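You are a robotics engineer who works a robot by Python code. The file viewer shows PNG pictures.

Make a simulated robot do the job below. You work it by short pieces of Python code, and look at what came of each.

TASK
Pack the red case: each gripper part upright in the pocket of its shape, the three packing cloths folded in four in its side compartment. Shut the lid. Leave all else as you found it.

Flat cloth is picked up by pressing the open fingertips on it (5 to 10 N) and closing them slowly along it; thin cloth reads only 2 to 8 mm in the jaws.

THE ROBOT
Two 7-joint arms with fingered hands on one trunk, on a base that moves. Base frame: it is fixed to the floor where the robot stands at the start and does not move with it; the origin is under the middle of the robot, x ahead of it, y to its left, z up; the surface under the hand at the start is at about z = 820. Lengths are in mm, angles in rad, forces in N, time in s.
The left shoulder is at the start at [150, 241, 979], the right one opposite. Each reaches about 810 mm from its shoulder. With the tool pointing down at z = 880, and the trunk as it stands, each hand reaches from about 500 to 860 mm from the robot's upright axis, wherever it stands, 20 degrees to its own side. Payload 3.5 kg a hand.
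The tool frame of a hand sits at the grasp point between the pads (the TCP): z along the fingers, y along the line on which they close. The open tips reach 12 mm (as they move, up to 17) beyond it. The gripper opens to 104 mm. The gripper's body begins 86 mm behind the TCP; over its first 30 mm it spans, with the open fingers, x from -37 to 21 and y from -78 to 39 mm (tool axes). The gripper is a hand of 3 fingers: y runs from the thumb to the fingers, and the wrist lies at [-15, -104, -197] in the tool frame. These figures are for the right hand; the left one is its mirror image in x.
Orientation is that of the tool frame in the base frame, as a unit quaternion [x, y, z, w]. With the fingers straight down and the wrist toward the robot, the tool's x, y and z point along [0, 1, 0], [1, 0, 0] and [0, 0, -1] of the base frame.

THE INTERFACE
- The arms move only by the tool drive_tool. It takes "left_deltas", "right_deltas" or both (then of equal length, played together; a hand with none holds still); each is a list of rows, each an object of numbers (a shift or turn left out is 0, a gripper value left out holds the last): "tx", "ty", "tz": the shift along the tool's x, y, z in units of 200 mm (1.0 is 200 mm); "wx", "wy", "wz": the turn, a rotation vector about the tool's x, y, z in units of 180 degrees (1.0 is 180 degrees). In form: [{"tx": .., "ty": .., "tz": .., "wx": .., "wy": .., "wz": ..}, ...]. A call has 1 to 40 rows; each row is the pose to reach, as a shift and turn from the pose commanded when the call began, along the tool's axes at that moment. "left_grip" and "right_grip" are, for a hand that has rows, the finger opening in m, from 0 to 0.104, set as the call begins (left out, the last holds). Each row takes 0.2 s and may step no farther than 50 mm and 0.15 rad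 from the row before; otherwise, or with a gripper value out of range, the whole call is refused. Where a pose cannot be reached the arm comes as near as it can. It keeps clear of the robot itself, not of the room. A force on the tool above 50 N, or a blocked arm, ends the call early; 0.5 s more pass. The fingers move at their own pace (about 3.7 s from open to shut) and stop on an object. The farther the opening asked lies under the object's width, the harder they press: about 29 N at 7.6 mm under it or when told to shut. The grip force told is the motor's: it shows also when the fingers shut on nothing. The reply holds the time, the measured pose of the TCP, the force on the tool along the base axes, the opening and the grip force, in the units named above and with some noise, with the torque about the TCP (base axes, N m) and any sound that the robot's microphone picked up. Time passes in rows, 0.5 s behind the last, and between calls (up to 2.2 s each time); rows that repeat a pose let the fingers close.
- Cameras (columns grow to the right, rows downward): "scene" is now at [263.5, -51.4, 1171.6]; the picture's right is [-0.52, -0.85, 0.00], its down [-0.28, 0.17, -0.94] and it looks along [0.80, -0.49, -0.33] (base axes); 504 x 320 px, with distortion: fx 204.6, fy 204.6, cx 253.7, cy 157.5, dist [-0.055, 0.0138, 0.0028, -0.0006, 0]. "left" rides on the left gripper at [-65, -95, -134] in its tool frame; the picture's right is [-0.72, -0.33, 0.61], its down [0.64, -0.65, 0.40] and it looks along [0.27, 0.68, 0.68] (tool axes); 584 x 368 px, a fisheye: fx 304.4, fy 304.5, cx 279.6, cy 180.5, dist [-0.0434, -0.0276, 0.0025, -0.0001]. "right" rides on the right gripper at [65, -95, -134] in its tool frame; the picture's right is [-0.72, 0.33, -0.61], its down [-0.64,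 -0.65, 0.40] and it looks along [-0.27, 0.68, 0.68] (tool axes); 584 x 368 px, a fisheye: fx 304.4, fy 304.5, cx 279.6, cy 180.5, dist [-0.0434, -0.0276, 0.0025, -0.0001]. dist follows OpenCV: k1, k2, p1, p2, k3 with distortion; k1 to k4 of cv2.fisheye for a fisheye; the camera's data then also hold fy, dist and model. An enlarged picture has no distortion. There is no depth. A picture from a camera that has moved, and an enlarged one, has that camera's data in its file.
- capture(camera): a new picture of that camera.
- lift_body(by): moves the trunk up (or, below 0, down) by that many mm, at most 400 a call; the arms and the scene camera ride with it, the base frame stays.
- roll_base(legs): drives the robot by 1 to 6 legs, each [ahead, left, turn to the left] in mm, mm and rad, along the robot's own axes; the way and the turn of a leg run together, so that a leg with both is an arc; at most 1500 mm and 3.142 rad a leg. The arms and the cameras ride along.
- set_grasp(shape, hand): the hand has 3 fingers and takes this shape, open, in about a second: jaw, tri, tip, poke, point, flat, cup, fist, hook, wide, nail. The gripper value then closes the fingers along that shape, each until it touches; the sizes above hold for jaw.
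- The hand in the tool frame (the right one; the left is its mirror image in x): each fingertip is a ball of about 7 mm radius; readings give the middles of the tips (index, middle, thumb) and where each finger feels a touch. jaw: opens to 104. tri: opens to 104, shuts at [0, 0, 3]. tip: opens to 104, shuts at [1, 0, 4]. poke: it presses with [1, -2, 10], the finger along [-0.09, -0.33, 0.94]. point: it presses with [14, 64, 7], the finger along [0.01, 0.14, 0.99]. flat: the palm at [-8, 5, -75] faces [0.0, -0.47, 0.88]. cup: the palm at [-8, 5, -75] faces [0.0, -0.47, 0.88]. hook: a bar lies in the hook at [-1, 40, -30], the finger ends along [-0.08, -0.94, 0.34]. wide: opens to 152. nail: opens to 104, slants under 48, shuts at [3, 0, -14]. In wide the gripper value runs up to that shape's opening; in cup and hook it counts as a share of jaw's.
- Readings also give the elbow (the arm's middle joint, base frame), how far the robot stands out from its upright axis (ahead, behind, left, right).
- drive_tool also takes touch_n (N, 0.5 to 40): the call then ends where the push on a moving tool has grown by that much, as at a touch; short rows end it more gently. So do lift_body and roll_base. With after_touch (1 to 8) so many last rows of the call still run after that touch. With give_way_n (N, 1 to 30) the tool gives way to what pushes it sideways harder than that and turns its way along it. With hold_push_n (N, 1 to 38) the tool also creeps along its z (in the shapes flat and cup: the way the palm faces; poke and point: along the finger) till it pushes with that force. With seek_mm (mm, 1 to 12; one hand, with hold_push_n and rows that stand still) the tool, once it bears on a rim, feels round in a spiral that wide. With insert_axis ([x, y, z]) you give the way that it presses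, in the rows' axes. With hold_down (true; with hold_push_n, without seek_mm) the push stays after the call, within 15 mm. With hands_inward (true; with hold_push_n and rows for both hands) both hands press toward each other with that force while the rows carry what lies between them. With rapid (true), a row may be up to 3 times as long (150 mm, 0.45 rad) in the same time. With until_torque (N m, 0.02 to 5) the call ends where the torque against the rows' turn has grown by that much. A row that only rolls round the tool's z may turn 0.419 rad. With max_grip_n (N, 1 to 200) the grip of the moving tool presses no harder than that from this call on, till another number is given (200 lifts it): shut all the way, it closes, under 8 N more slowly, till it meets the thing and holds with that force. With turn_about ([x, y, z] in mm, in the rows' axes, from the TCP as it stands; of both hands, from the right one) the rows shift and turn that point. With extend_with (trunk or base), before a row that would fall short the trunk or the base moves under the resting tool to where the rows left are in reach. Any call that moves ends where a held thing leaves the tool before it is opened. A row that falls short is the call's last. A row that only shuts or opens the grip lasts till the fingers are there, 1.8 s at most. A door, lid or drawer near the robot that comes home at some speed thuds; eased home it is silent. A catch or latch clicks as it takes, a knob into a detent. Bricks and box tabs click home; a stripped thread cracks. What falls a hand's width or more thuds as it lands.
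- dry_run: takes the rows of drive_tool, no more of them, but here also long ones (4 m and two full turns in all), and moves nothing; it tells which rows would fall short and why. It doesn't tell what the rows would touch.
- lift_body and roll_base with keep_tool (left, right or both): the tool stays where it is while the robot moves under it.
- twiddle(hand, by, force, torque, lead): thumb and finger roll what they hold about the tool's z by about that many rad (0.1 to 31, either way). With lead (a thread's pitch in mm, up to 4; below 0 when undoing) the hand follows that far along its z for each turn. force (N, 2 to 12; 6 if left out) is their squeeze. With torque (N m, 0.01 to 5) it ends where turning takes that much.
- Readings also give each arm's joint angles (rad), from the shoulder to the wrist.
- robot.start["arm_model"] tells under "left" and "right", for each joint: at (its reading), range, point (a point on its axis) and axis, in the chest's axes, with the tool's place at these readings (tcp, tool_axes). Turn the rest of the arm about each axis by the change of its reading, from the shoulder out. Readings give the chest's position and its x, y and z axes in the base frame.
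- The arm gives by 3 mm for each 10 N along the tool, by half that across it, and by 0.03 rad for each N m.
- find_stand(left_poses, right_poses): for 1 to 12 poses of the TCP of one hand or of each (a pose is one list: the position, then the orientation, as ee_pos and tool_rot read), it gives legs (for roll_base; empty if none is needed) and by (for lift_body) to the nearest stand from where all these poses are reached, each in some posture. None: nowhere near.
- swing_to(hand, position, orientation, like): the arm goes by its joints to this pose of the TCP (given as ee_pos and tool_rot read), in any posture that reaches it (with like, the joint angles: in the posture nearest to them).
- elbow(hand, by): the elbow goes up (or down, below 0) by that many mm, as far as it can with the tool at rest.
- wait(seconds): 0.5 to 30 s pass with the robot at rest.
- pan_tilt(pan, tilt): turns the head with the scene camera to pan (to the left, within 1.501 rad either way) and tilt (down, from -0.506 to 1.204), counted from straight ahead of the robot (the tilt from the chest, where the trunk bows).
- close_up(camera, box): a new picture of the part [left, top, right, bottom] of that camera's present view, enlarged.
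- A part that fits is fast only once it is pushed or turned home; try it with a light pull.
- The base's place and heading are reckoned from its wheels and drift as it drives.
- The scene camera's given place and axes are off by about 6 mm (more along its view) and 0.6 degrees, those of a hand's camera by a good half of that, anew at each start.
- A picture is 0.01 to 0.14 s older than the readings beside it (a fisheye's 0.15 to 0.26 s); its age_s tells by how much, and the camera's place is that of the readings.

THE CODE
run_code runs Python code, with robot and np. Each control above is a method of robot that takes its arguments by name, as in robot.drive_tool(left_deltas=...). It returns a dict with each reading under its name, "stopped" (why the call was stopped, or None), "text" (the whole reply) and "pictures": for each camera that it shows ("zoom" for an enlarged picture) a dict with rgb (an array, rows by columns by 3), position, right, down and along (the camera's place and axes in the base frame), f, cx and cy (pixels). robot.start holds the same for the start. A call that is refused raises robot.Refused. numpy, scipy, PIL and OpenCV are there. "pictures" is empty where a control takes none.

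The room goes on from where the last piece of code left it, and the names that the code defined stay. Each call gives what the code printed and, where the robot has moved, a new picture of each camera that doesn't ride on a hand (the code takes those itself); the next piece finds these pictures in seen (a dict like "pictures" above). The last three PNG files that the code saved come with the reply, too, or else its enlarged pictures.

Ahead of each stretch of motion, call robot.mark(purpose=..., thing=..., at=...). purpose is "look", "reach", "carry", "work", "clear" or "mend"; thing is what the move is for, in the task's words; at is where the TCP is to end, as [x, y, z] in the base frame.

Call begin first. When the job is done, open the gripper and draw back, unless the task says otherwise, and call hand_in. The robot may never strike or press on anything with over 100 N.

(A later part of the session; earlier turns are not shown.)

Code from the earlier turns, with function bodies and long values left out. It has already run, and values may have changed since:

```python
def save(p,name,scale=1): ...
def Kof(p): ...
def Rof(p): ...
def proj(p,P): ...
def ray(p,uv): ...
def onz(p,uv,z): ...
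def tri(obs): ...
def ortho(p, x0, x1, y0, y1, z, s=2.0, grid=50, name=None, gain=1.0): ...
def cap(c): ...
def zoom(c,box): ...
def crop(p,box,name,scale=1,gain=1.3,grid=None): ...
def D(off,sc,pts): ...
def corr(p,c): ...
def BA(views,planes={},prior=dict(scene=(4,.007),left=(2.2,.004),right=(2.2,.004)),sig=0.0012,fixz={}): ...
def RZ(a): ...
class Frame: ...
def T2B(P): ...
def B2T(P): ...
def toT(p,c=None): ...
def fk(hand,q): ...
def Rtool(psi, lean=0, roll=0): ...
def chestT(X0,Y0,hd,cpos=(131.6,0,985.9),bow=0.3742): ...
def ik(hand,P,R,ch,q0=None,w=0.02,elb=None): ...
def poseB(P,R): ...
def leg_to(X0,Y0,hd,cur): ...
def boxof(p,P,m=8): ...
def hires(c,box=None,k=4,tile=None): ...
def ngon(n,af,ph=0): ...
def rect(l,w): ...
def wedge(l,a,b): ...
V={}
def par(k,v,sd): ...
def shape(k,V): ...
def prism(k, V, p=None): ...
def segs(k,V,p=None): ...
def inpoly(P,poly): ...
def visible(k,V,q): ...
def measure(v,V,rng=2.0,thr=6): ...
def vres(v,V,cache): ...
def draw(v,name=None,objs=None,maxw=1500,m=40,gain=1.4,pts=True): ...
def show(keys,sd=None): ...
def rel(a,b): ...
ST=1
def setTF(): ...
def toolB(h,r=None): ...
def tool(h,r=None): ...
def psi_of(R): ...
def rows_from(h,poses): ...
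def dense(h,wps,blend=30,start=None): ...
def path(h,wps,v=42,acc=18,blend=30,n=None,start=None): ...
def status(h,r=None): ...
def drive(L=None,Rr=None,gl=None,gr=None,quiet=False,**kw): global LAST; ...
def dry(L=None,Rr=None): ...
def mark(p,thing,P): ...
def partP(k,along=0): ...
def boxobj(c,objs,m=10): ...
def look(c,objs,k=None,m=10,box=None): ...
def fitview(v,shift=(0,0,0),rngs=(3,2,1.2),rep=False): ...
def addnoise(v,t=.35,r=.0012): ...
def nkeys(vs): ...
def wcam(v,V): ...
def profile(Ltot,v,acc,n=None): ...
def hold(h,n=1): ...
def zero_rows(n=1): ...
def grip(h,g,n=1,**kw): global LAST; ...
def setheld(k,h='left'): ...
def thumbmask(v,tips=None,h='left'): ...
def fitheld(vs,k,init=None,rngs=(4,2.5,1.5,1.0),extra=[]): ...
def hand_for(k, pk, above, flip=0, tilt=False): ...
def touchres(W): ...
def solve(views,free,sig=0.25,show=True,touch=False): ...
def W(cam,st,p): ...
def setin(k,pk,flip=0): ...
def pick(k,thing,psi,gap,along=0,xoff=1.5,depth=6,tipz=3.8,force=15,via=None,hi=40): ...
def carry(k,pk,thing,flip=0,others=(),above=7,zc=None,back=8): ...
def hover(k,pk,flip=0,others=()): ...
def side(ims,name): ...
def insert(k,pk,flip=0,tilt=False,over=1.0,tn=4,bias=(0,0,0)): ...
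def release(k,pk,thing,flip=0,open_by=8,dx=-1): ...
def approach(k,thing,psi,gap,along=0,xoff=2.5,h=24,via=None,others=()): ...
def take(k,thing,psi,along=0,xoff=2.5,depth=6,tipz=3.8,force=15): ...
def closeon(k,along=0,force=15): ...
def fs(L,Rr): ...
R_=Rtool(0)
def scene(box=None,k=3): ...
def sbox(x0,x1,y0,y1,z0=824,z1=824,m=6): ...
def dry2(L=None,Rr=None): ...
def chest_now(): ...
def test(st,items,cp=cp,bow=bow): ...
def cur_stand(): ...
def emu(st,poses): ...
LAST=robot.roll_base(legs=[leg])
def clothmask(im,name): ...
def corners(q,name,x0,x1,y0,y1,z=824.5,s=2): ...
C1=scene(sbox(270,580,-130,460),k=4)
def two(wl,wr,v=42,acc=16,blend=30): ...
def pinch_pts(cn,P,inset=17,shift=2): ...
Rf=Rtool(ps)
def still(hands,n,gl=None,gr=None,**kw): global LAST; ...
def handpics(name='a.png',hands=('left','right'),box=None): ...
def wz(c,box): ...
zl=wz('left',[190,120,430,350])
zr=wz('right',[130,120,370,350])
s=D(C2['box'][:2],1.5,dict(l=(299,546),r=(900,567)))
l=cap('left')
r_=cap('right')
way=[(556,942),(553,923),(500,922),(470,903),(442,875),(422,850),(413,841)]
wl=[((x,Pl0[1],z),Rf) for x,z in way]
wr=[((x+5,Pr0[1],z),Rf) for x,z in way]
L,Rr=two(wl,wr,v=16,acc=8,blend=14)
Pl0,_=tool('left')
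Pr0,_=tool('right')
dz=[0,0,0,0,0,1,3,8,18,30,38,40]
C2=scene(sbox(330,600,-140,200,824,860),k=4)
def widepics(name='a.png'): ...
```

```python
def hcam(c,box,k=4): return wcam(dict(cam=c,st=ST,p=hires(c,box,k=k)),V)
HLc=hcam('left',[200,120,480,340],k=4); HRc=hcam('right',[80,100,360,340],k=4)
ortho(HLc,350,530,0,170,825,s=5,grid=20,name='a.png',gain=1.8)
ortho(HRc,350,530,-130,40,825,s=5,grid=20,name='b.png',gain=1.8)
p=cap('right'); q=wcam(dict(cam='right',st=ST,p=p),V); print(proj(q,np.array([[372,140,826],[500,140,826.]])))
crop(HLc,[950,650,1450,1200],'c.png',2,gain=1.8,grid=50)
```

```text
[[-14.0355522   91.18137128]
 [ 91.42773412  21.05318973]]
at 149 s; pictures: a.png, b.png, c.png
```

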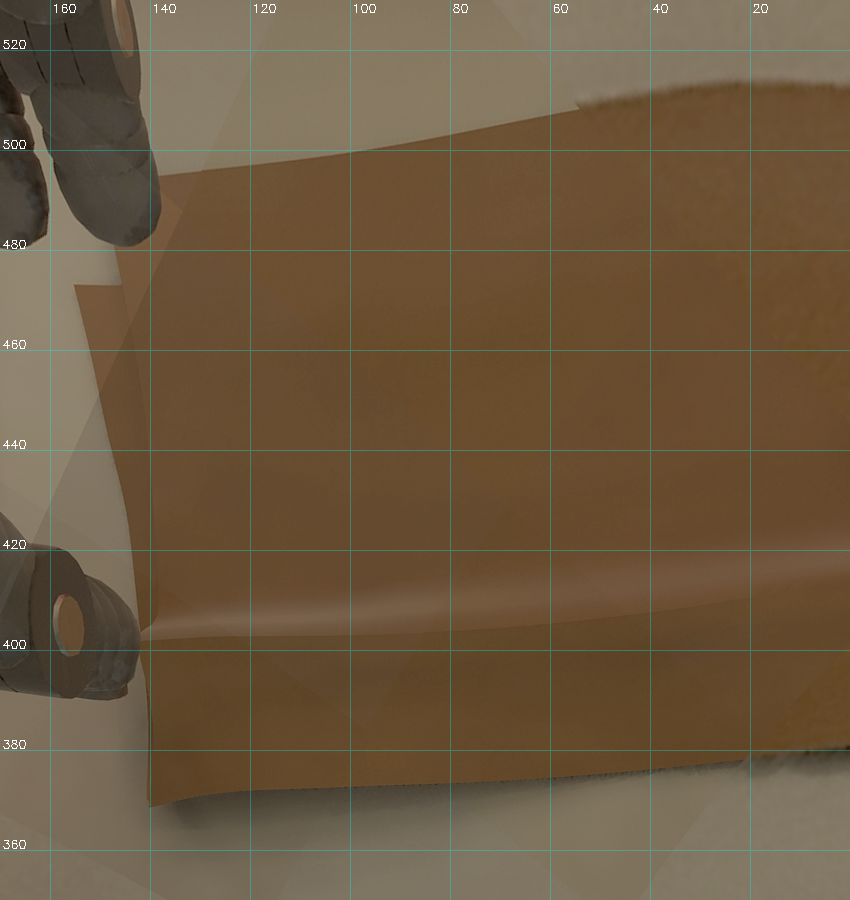

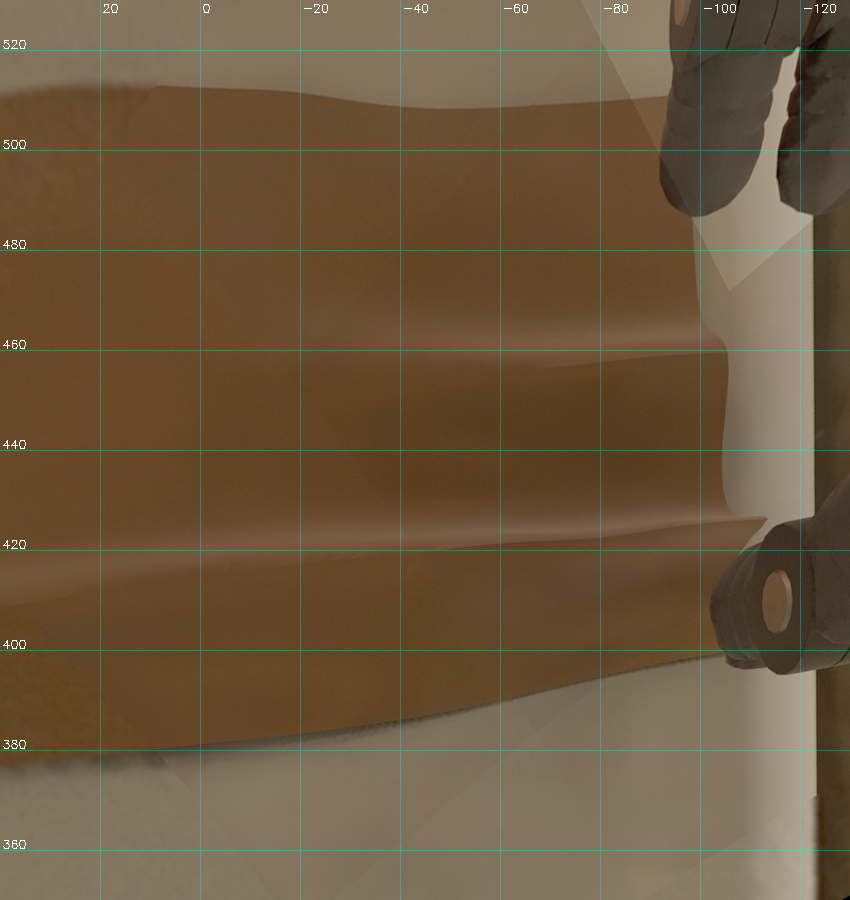

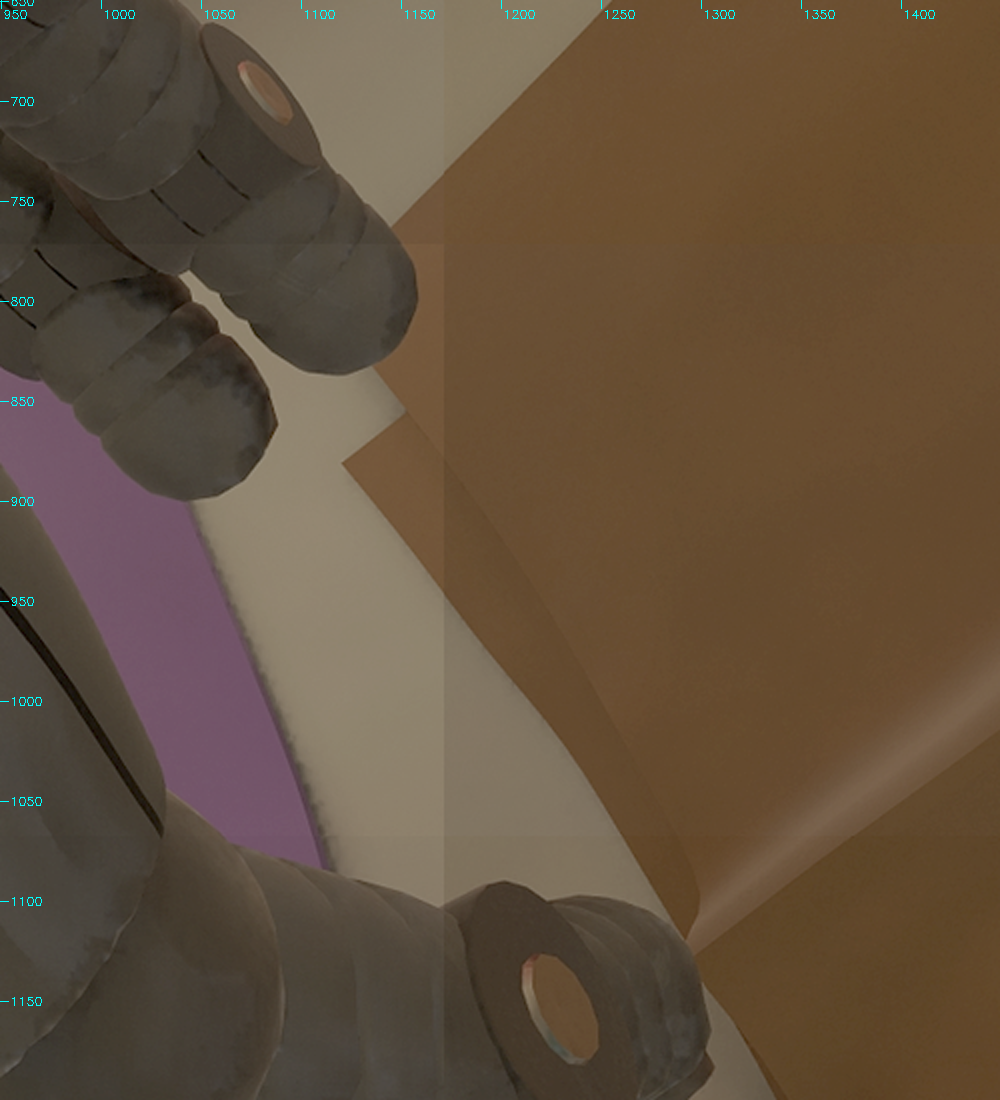

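```python
R2=Rtool(-86); P2=np.array([441,30,846.])
Rr=[((440,-30,900),Rtool(-50)),(P2+[0,0,25],R2),(P2,R2),(P2+[0,0,-10],R2),(P2+[0,0,60],R2),(P2+[10,-10,115],Rtool(-75)),((520,-16,950),Rtool(-10)),((586,-16,925),R_),((690,-16,890),R_),((725,-16,852),R_)]
print(dry2(None,Rr))
ch=chest_now(); q=LAST['right_joint angles']
for P,R in Rr:
    q,e,pts=ik('right',np.array(P,float),R,ch,q0=q); print(np.round(P),round(e,1),q.round(2),pts[3].round(0))
cp_,Pp=corners(C1,'purple',275,570,160,455); ppl,ppr,pps=pinch_pts(cp_,Pp); print(ppl,ppr,pps)
```

```text
right hand would fall short: row 3, 4 (row 3: the arm would meet the other arm; short by 13.0 mm and 0.0 rad; another posture of the arm reaches the last pose; with extend_with the robot looks for a place from which the rows are in reach)
[440 -30 900] 0.0 [ 1.88  0.39 -1.7   2.1  -1.91  1.99 -0.62] [ 369. -237. 1131.]
[441.  30. 871.] 0.0 [ 1.87  0.05 -1.8   1.61 -1.56  1.99 -0.11] [ 382. -138. 1129.]
[441.  30. 846.] 0.0 [ 1.83  0.04 -1.83  1.59 -1.6   1.95 -0.1 ] [ 382. -135. 1114.]
[441.  30. 836.] 0.0 [ 1.81  0.04 -1.85  1.59 -1.61  1.94 -0.1 ] [ 382. -134. 1109.]
[441.  30. 906.] 0.0 [ 1.98  0.05 -1.8   1.62 -1.46  1.99 -0.12] [ 378. -138. 1160.]
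[451.  20. 961.] 0.0 [ 2.12  0.11 -1.78  1.7  -1.46  1.99 -0.34] [ 367. -156. 1204.]
[520 -16 950] 0.0 [ 2.19  0.51 -1.9   1.99 -1.96  1.37 -1.43] [ 337. -275. 1209.]
[586 -16 925] 0.0 [ 2.09  0.49 -1.93  1.73 -1.99  1.13 -1.75] [ 348. -269. 1183.]
[690 -16 890] 0.0 [ 1.92  0.28 -1.9   1.13 -1.89  0.96 -2.11] [ 375. -209. 1138.]
[725 -16 852] 0.0 [ 1.79  0.15 -1.87  0.8  -1.83  0.87 -2.3 ] [ 382. -168. 1102.]
{'FL': [296.0, 438.0], 'FR': [286.0, 190.0], 'BL': [547.0, 424.0], 'BR': [535.0, 177.0]} area 61537
[422.67150698 412.31448452] [412.9711722  194.05695196] -2.5448043798130953
at 149 s; pictures: scene
```

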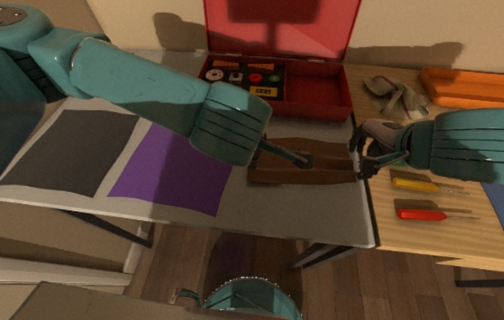

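```python
Rp=Rtool(pps)
wl=[((425,220,915),Rf),(np.r_[ppl+[15,0],915],Rp)]
wr=[((432,-70,895),Rtool(-25)),(P2+[0,-10,36],Rtool(-80)),(P2+[0,0,16],R2),(P2,R2)]
L,Rr=two(wl,wr,v=36,acc=14,blend=25); t=dry2(L,Rr); print(len(L),t)
if 'every row' in t:
    mark('reach','brown packing cloth',P2-[0,0,10]); drive(L,Rr)
    if not LAST['stopped']:
        mark('work','brown packing cloth',P2-[0,0,10]); still(['right'],5,hold_push_n=8,max_grip_n=25); print(LAST['right_ft_torque'])
    z=zoom('right',[60,60,390,368]); crop(z,[0,0,600,600],'a.png',1.5,gain=1.7)
```

```text
17 every row is in reach
t=152.2 left P=[438.4 412.7 916. ] psi=-2.3 zax=[-0.006  0.002 -1.   ] F=[ 0.  -1.1  0.1] gap=49.6 gf=0.1 tips=[[-5.9, 32.0, 3.7], [11.2, 31.9, 3.6], [-0.1, -32.9, 3.1]] elbow=[ 136.  628. 1111.] q=[1.86, 1.48, -1.63, 2.36, 1.08, -1.17, 0.95] stop=None
    ["left joints allow a turn about the tool's z of: [3.84, -1.92]", "right joints allow a turn about the tool's z of: [3.491, -2.618]"]
t=152.2 right P=[441.   29.8 845.7] psi=-86.1 zax=[-0.003 -0.007 -1.   ] F=[ 0.2 -0.5  1. ] gap=49.6 gf=0.1 tips=[[5.7, 32.1, 3.8], [-10.7, 31.6, 4.8], [-0.4, -32.9, 3.8]] elbow=[ 377. -118. 1156.] q=[1.99, -0.02, -2.02, 1.59, -1.43, 1.78, -0.12] stop=None
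    ["left joints allow a turn about the tool's z of: [3.84, -1.92]", "right joints allow a turn about the tool's z of: [3.491, -2.618]"]
t=153.5 right P=[441.4  29.5 835.3] psi=-85.9 zax=[-0.003 -0.005 -1.   ] F=[-0.  -0.4  1. ] gap=49.6 gf=0.0 tips=[[5.7, 32.1, 3.8], [-10.7, 31.6, 4.8], [-0.4, -32.9, 3.8]] elbow=[ 378. -116. 1150.] q=[1.97, -0.03, -2.03, 1.58, -1.45, 1.76, -0.11] stop=None
    ['left_mean force: [-0.36, -0.85, 0.17]', 'right_mean force: [-0.19, -0.23, 0.69]', "right joints allow a turn about the tool's z of: [3.491, -2.618]"]
[0.13, -0.02, 0.01]
at 154 s; pictures: scene, a.png
```

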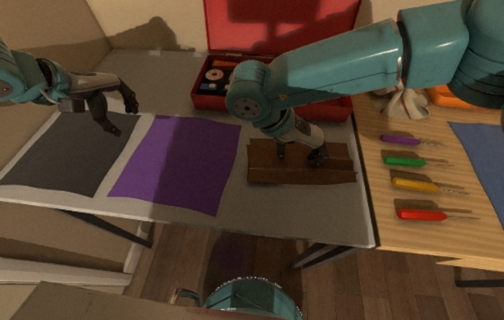

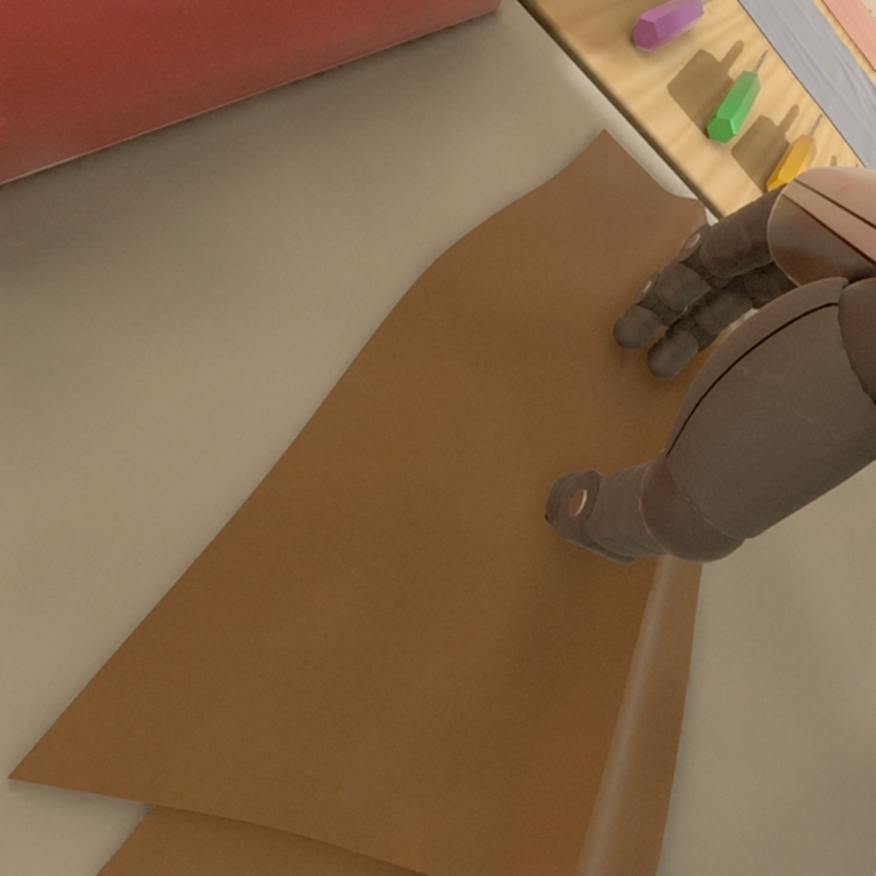

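```python
still(['right'],3,hold_push_n=8); print(LAST['right_ft_torque'])
if LAST['right_wrist_force'][2]>4.5:
    still(['right'],8,gr=0,hold_push_n=8)
z=zoom('right',[60,60,390,368]); crop(z,[0,0,600,600],'a.png',1.5,gain=1.7)
C2=scene(sbox(330,600,-140,200,824,860),k=4); ortho(C2,330,580,-140,180,826,s=3,grid=50,name='b.png',gain=1.6)
```

```text
t=154.5 right P=[441.6  29.5 832.9] psi=-85.9 zax=[-0.001 -0.006 -1.   ] F=[-0.2 -0.8  6.5] gap=50.0 gf=0.0 tips=[[5.7, 32.1, 3.8], [-10.7, 31.6, 4.8], [-0.4, -32.9, 3.8]] elbow=[ 378. -116. 1148.] q=[1.96, -0.03, -2.03, 1.58, -1.45, 1.76, -0.11] stop=None
    ['left_mean force: [-0.38, -0.88, 0.14]', 'right_mean force: [-0.18, -0.44, 3.25]', "right joints allow a turn about the tool's z of: [3.491, -2.618]"]
[0.17, -0.04, 0.04]
t=158.9 right P=[441.   30.  833.3] psi=-85.9 zax=[-0.001 -0.004 -1.   ] F=[-0.9 -0.2  8. ] gap=0.0 gf=24.8 tips=[[5.9, 2.1, 4.2], [-10.3, -0.3, 3.9], [-0.5, -12.0, 2.0]] elbow=[ 378. -116. 1149.] q=[1.96, -0.03, -2.03, 1.58, -1.45, 1.76, -0.11] stop=None
    ['left_mean force: [-0.38, -0.88, 0.14]', 'right_mean force: [-0.39, 0.39, 8.09]', "right joints allow a turn about the tool's z of: [3.491, -2.618]"]
at 159 s; pictures: scene, a.png, b.png
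```

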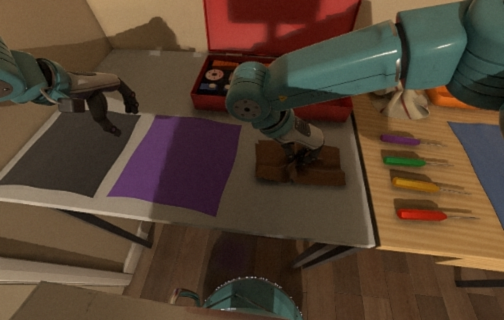

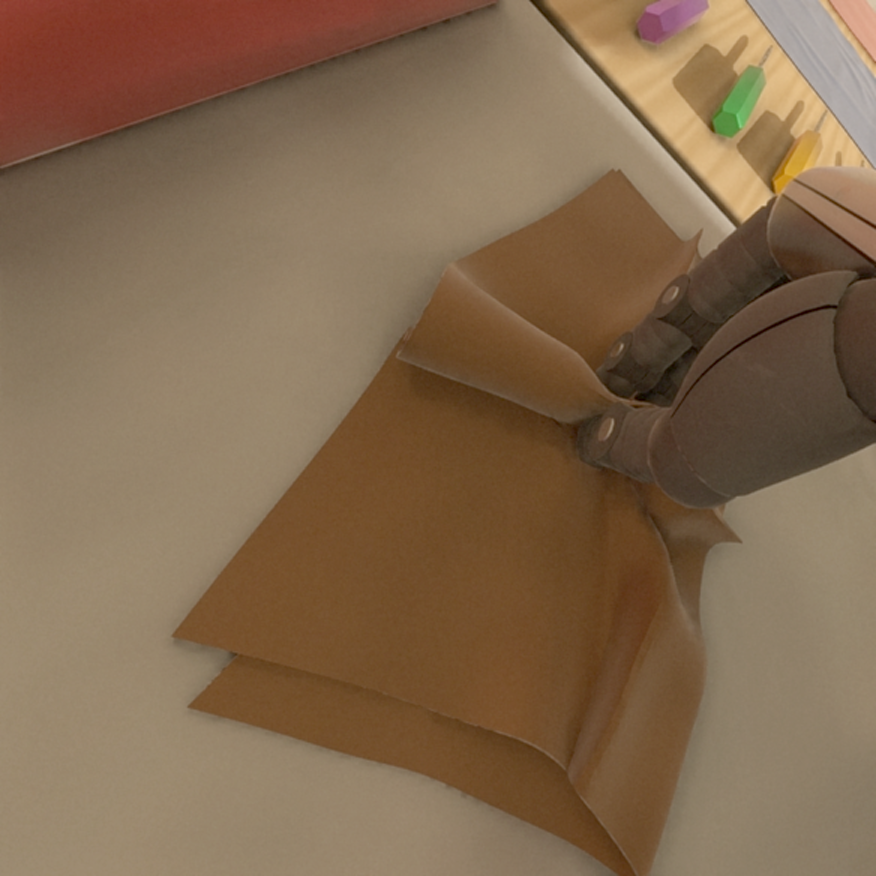

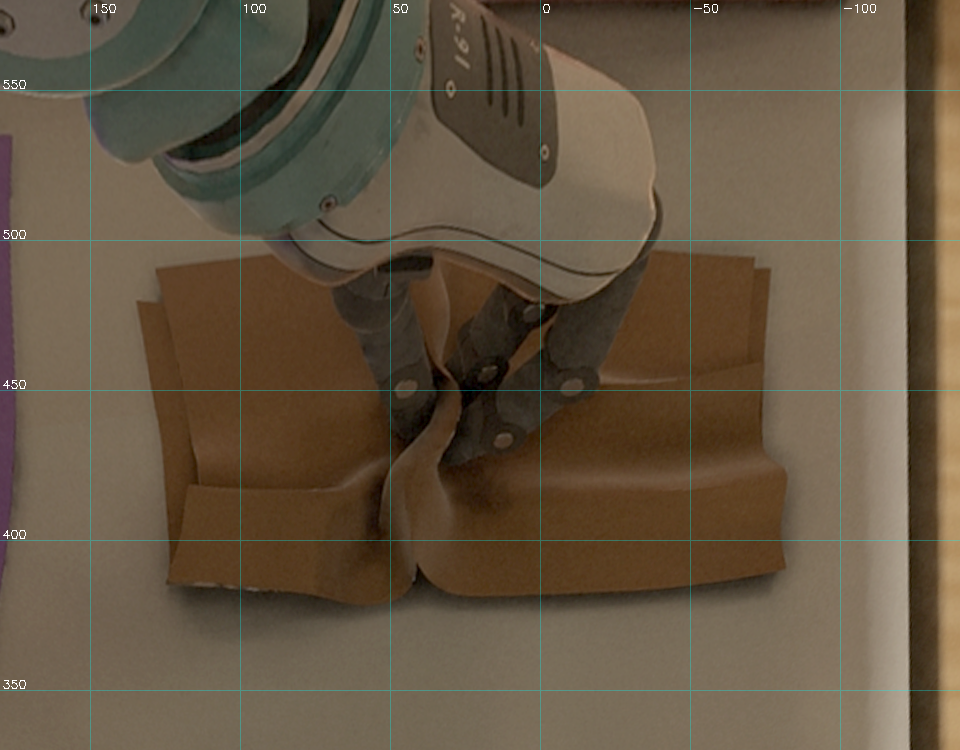

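```python
P0,R0=tool('right')
Rr=path('right',[(P0+[0,0,95],R2),(P0+[10,-8,128],Rtool(-75)),((500,-14,962),Rtool(0))],v=30,acc=10,blend=30)
t=dry2(None,Rr); print(len(Rr),t)
if 'every row' in t:
    mark('carry','brown packing cloth',(722,-16,852)); drive(None,Rr)
    C2=scene(sbox(420,600,-140,120,824,1000),k=5); crop(C2,C2['box'],'b.png',1.3,gain=1.7)
    zr=wz('right',[60,60,390,368]); crop(zr,[0,0,600,600],'a.png',1.5,gain=1.7)
    p=cap('left'); q=wcam(dict(cam='left',st=ST,p=p),V); print(proj(q,np.array([500,-14,900.])))
```

```text
22 every row is in reach
t=163.5 right P=[500.4 -15.2 959.4] psi=-0.2 zax=[-0.001  0.003 -1.   ] F=[-1.1 -0.   0.6] gap=0.0 gf=25.1 tips=[[5.9, 2.1, 4.2], [-10.3, -0.3, 3.9], [0.1, -11.5, 2.7]] elbow=[ 322. -293. 1222.] q=[2.26, 0.58, -1.94, 2.09, -1.94, 1.25, -1.54] stop=None
    ["right joints allow a turn about the tool's z of: [5.236, -0.873]"]
[518.73617297 -55.8064818 ]
at 164 s; pictures: scene, b.png, a.png
```

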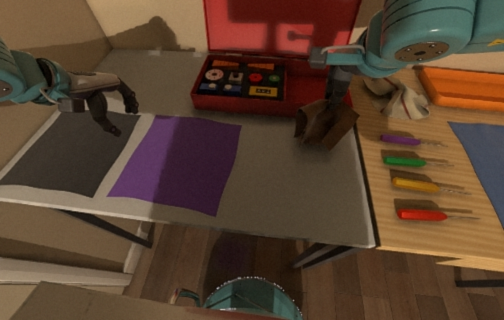

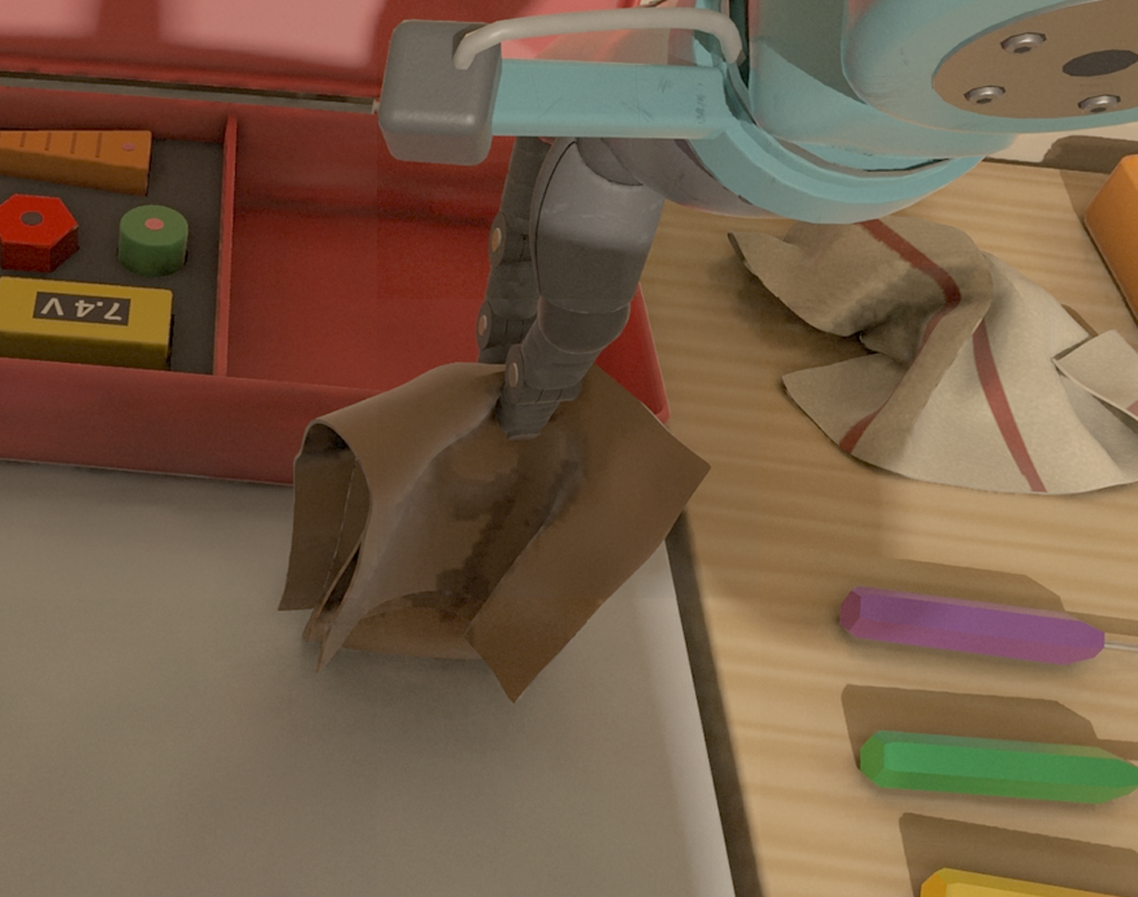

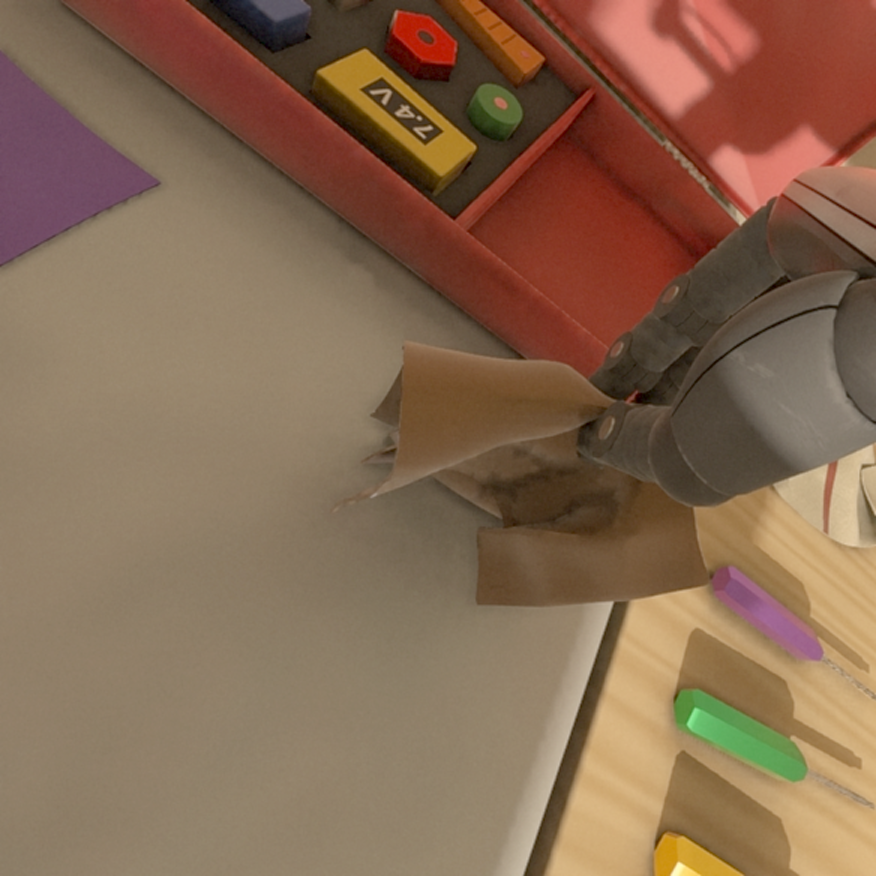

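```python
Rr=path('right',[((550,-14,935),R_),((590,-14,910),R_),((655,-14,895),R_)],v=18,acc=8,blend=20)
drive(None,Rr)
def cview(nm='b.png',x0=500,x1=790,z1=930):
    C=scene(sbox(x0,x1,-130,100,824,z1),k=6); crop(C,C['box'],nm,1.5,gain=1.8); return C
C2=cview()
zr=wz('right',[60,100,390,368]); crop(zr,[0,0,600,600],'a.png',1.6,gain=1.8)
```

```text
t=166.9 right P=[654.9 -13.4 894.9] psi=-0.3 zax=[-0.001  0.003 -1.   ] F=[-1.4 -0.2  0.6] gap=0.0 gf=24.4 tips=[[5.9, 2.1, 4.2], [-10.8, 1.8, 4.3], [0.1, -11.5, 2.7]] elbow=[ 368. -230. 1157.] q=[1.99, 0.36, -1.96, 1.37, -1.93, 0.99, -1.93] stop=None
    ["right joints allow a turn about the tool's z of: [1.222, -0.524]"]
at 168 s; pictures: scene, b.png, a.png
```

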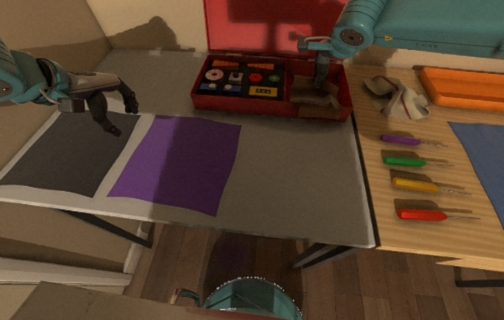

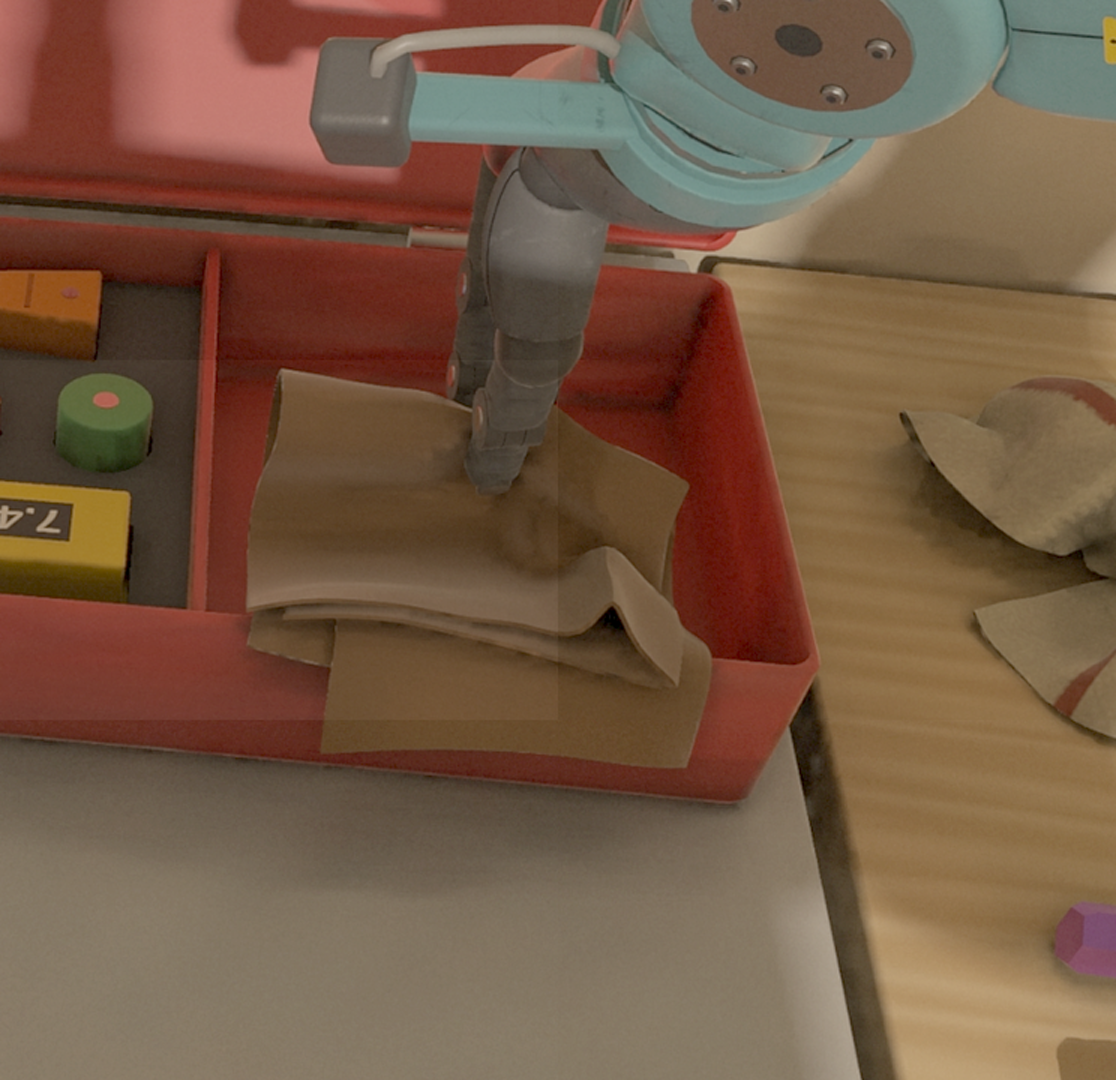

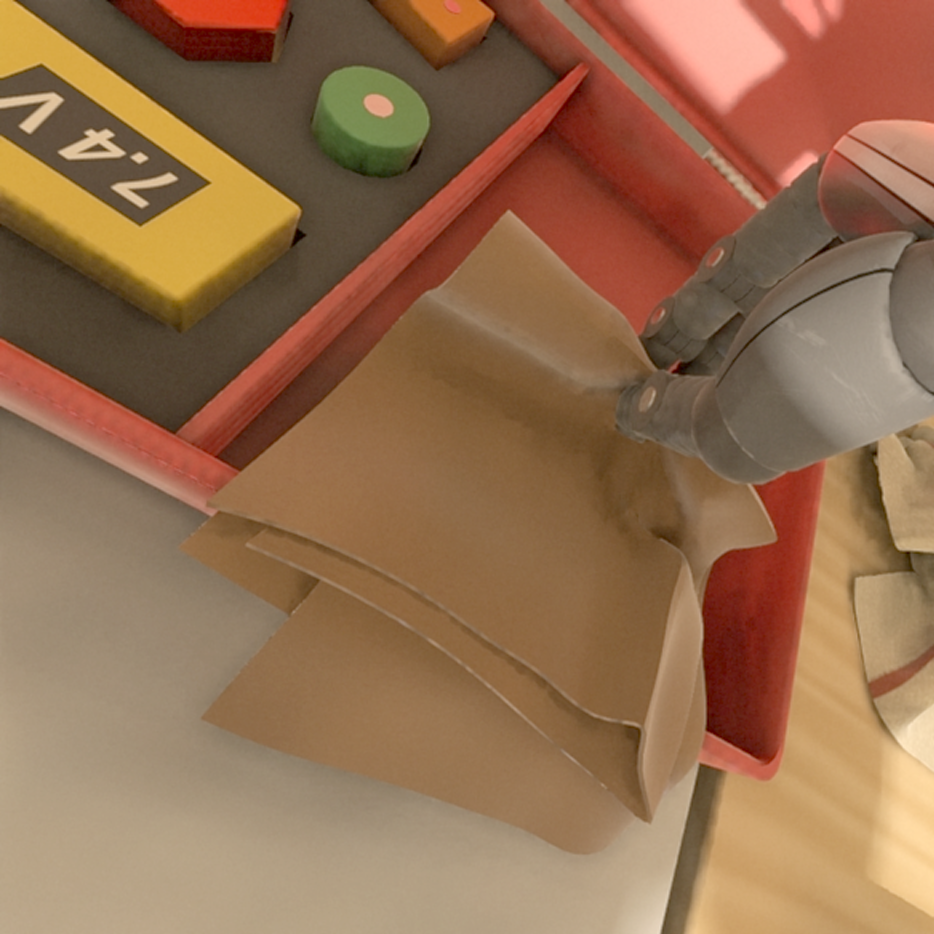

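```python
Rr=path('right',[((705,-14,890),R_),((724,-14,876),R_),((724,-14,853),R_)],v=14,acc=7,blend=15)
print(dry2(None,Rr)); drive(None,Rr)
C2=cview()
zr=wz('right',[60,100,390,368]); crop(zr,[0,0,600,600],'a.png',1.6,gain=1.8)
```

```text
every row is in reach
t=169.8 right P=[723.9 -14.1 853.3] psi=0.2 zax=[ 0.007 -0.004 -1.   ] F=[-0.4 -0.1  1.5] gap=0.0 gf=25.2 tips=[[5.9, 2.1, 4.2], [-10.8, 1.8, 4.3], [0.1, -11.5, 2.7]] elbow=[ 382. -169. 1106.] q=[1.81, 0.15, -1.92, 0.82, -1.81, 0.86, -2.27] stop=None
    ["right joints allow a turn about the tool's z of: [0.524, -0.349]"]
at 170 s; pictures: scene, b.png, a.png
```

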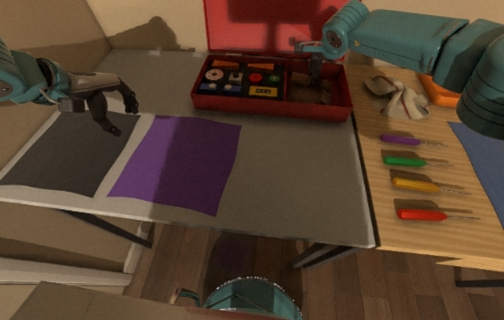

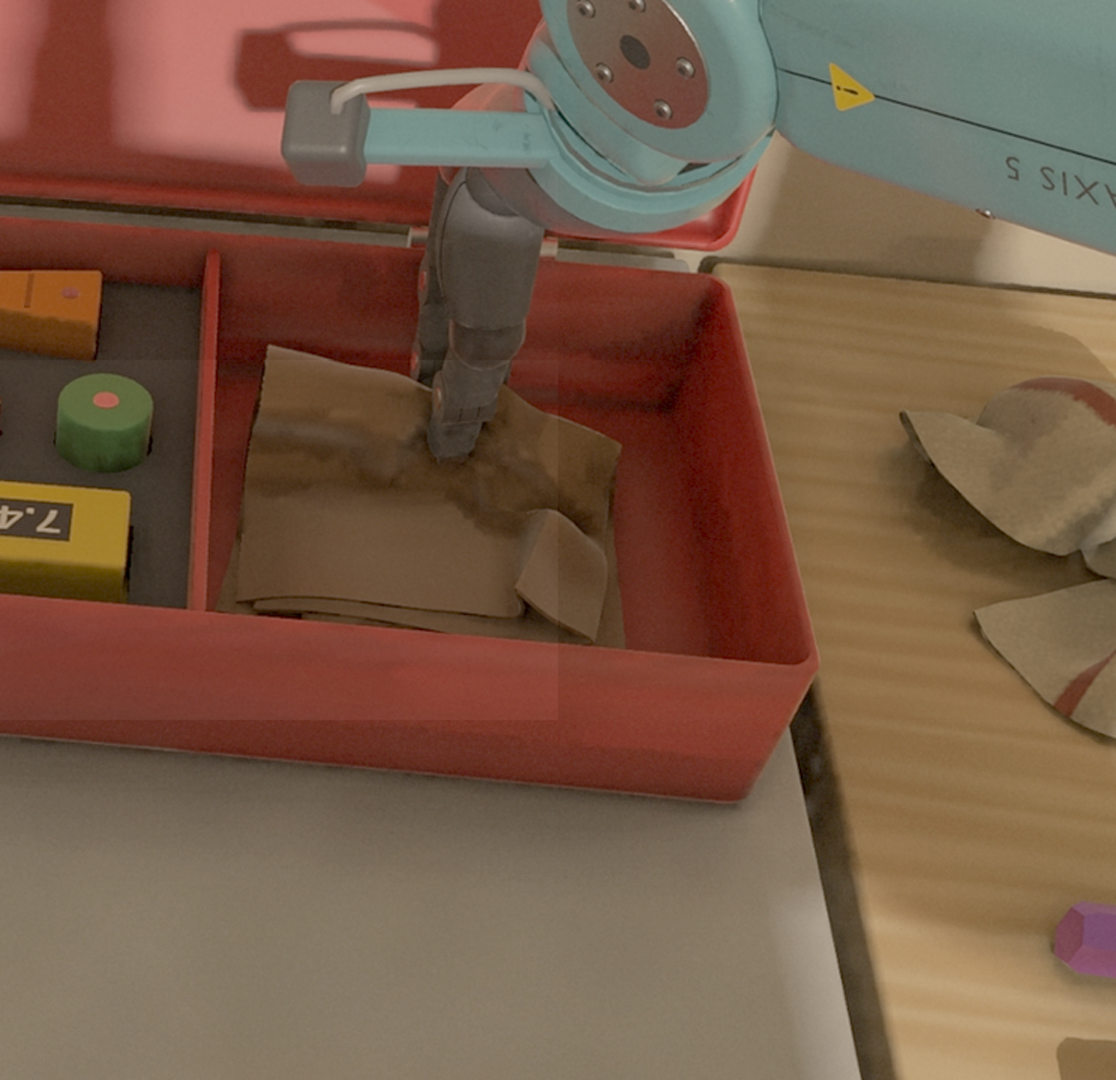

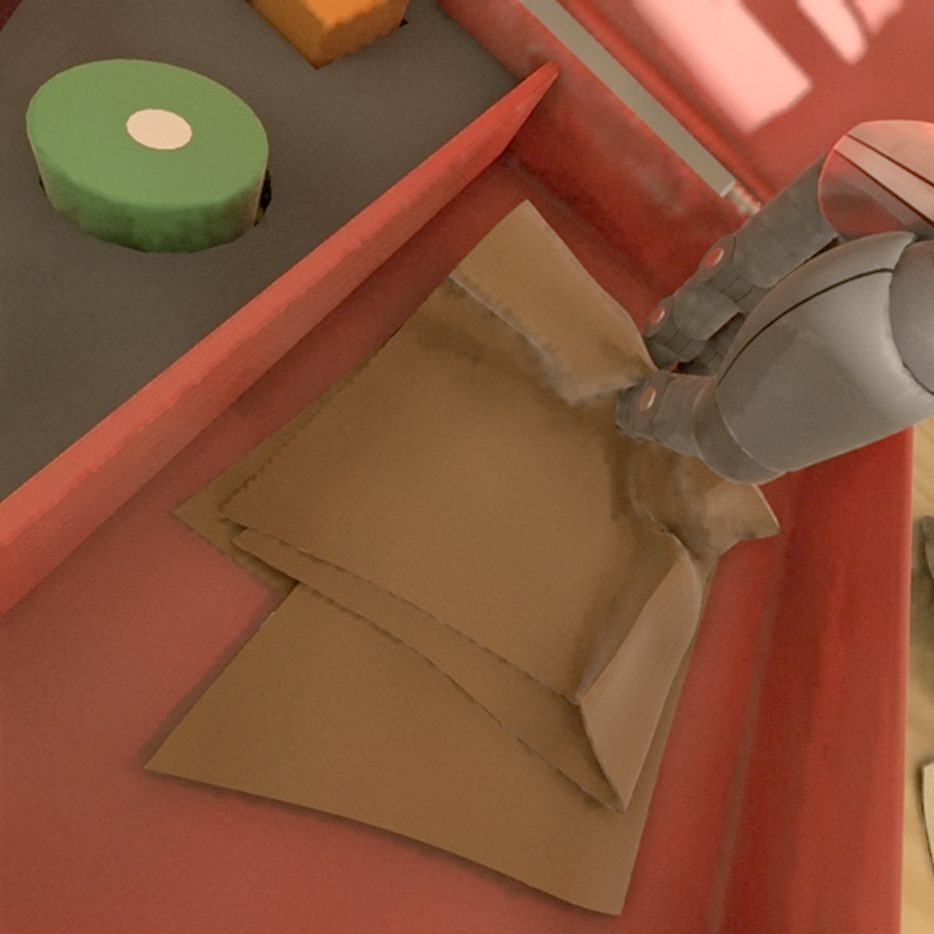

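```python
HRc=hcam('right',[100,120,380,368],k=4)
ortho(HRc,570,790,-115,85,832,s=4.5,grid=20,name='a.png',gain=1.8)
```

```text
at 170 s; pictures: a.png
```

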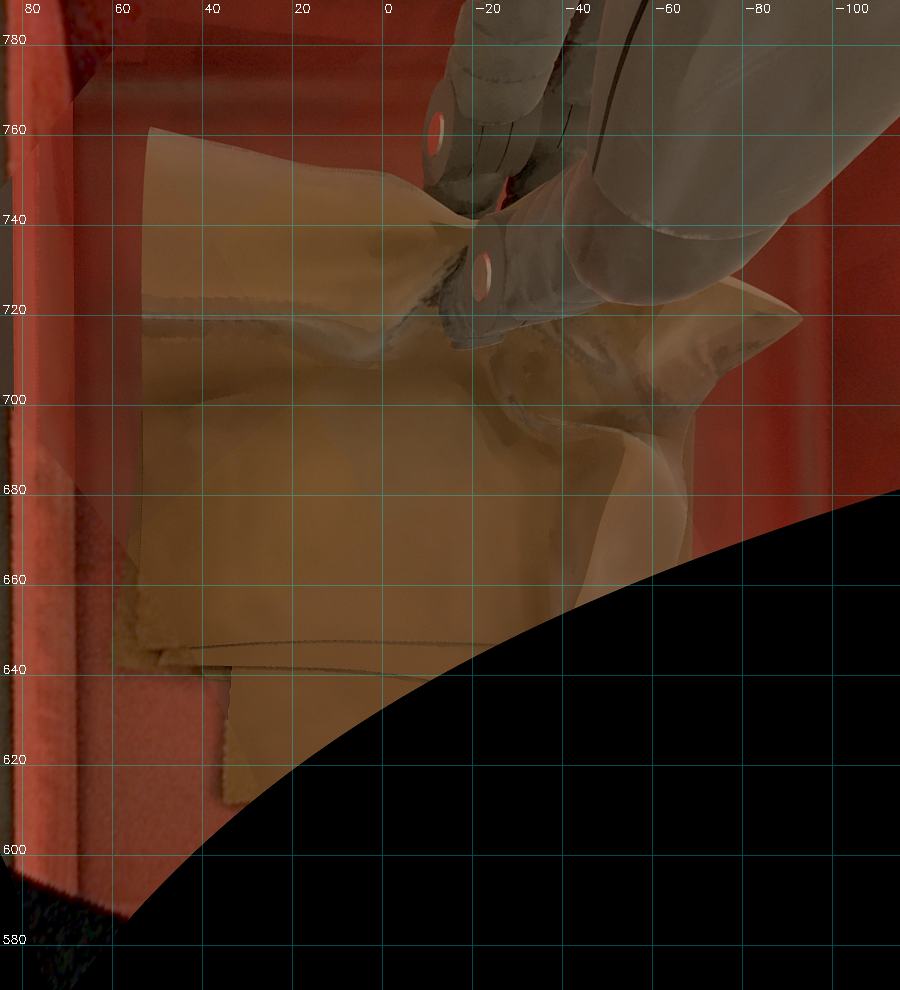

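```python
P0,R0=tool('right')
mark('clear','brown packing cloth',P0+[-30,0,75])
way=[(0,0,-3),(-1,0,-4),(-2,0,-4),(-3,0,-3),(-3,0,3),(-4,0,16),(-8,0,36),(-18,0,58),(-28,0,72),(-30,0,75)]
drive(None,[(P0+np.array(w,float),R_) for w in way],gr=32)
C2=cview()
HRc=hcam('right',[100,120,380,368],k=4); ortho(HRc,570,790,-115,85,832,s=4.5,grid=20,name='a.png',gain=1.8)
```

```text
t=172.1 right P=[694.6 -14.1 928.3] psi=0.2 zax=[-0.001  0.006 -1.   ] F=[-0.3  0.7  0.5] gap=30.9 gf=0.1 tips=[[5.9, 22.5, 4.2], [-11.0, 23.2, 3.5], [-0.1, -24.7, 3.1]] elbow=[ 373. -205. 1158.] q=[1.98, 0.27, -1.89, 1.1, -1.8, 1.0, -2.17] stop=None
    ["right joints allow a turn about the tool's z of: [0.873, -0.524]"]
at 172 s; pictures: scene, b.png, a.png
```

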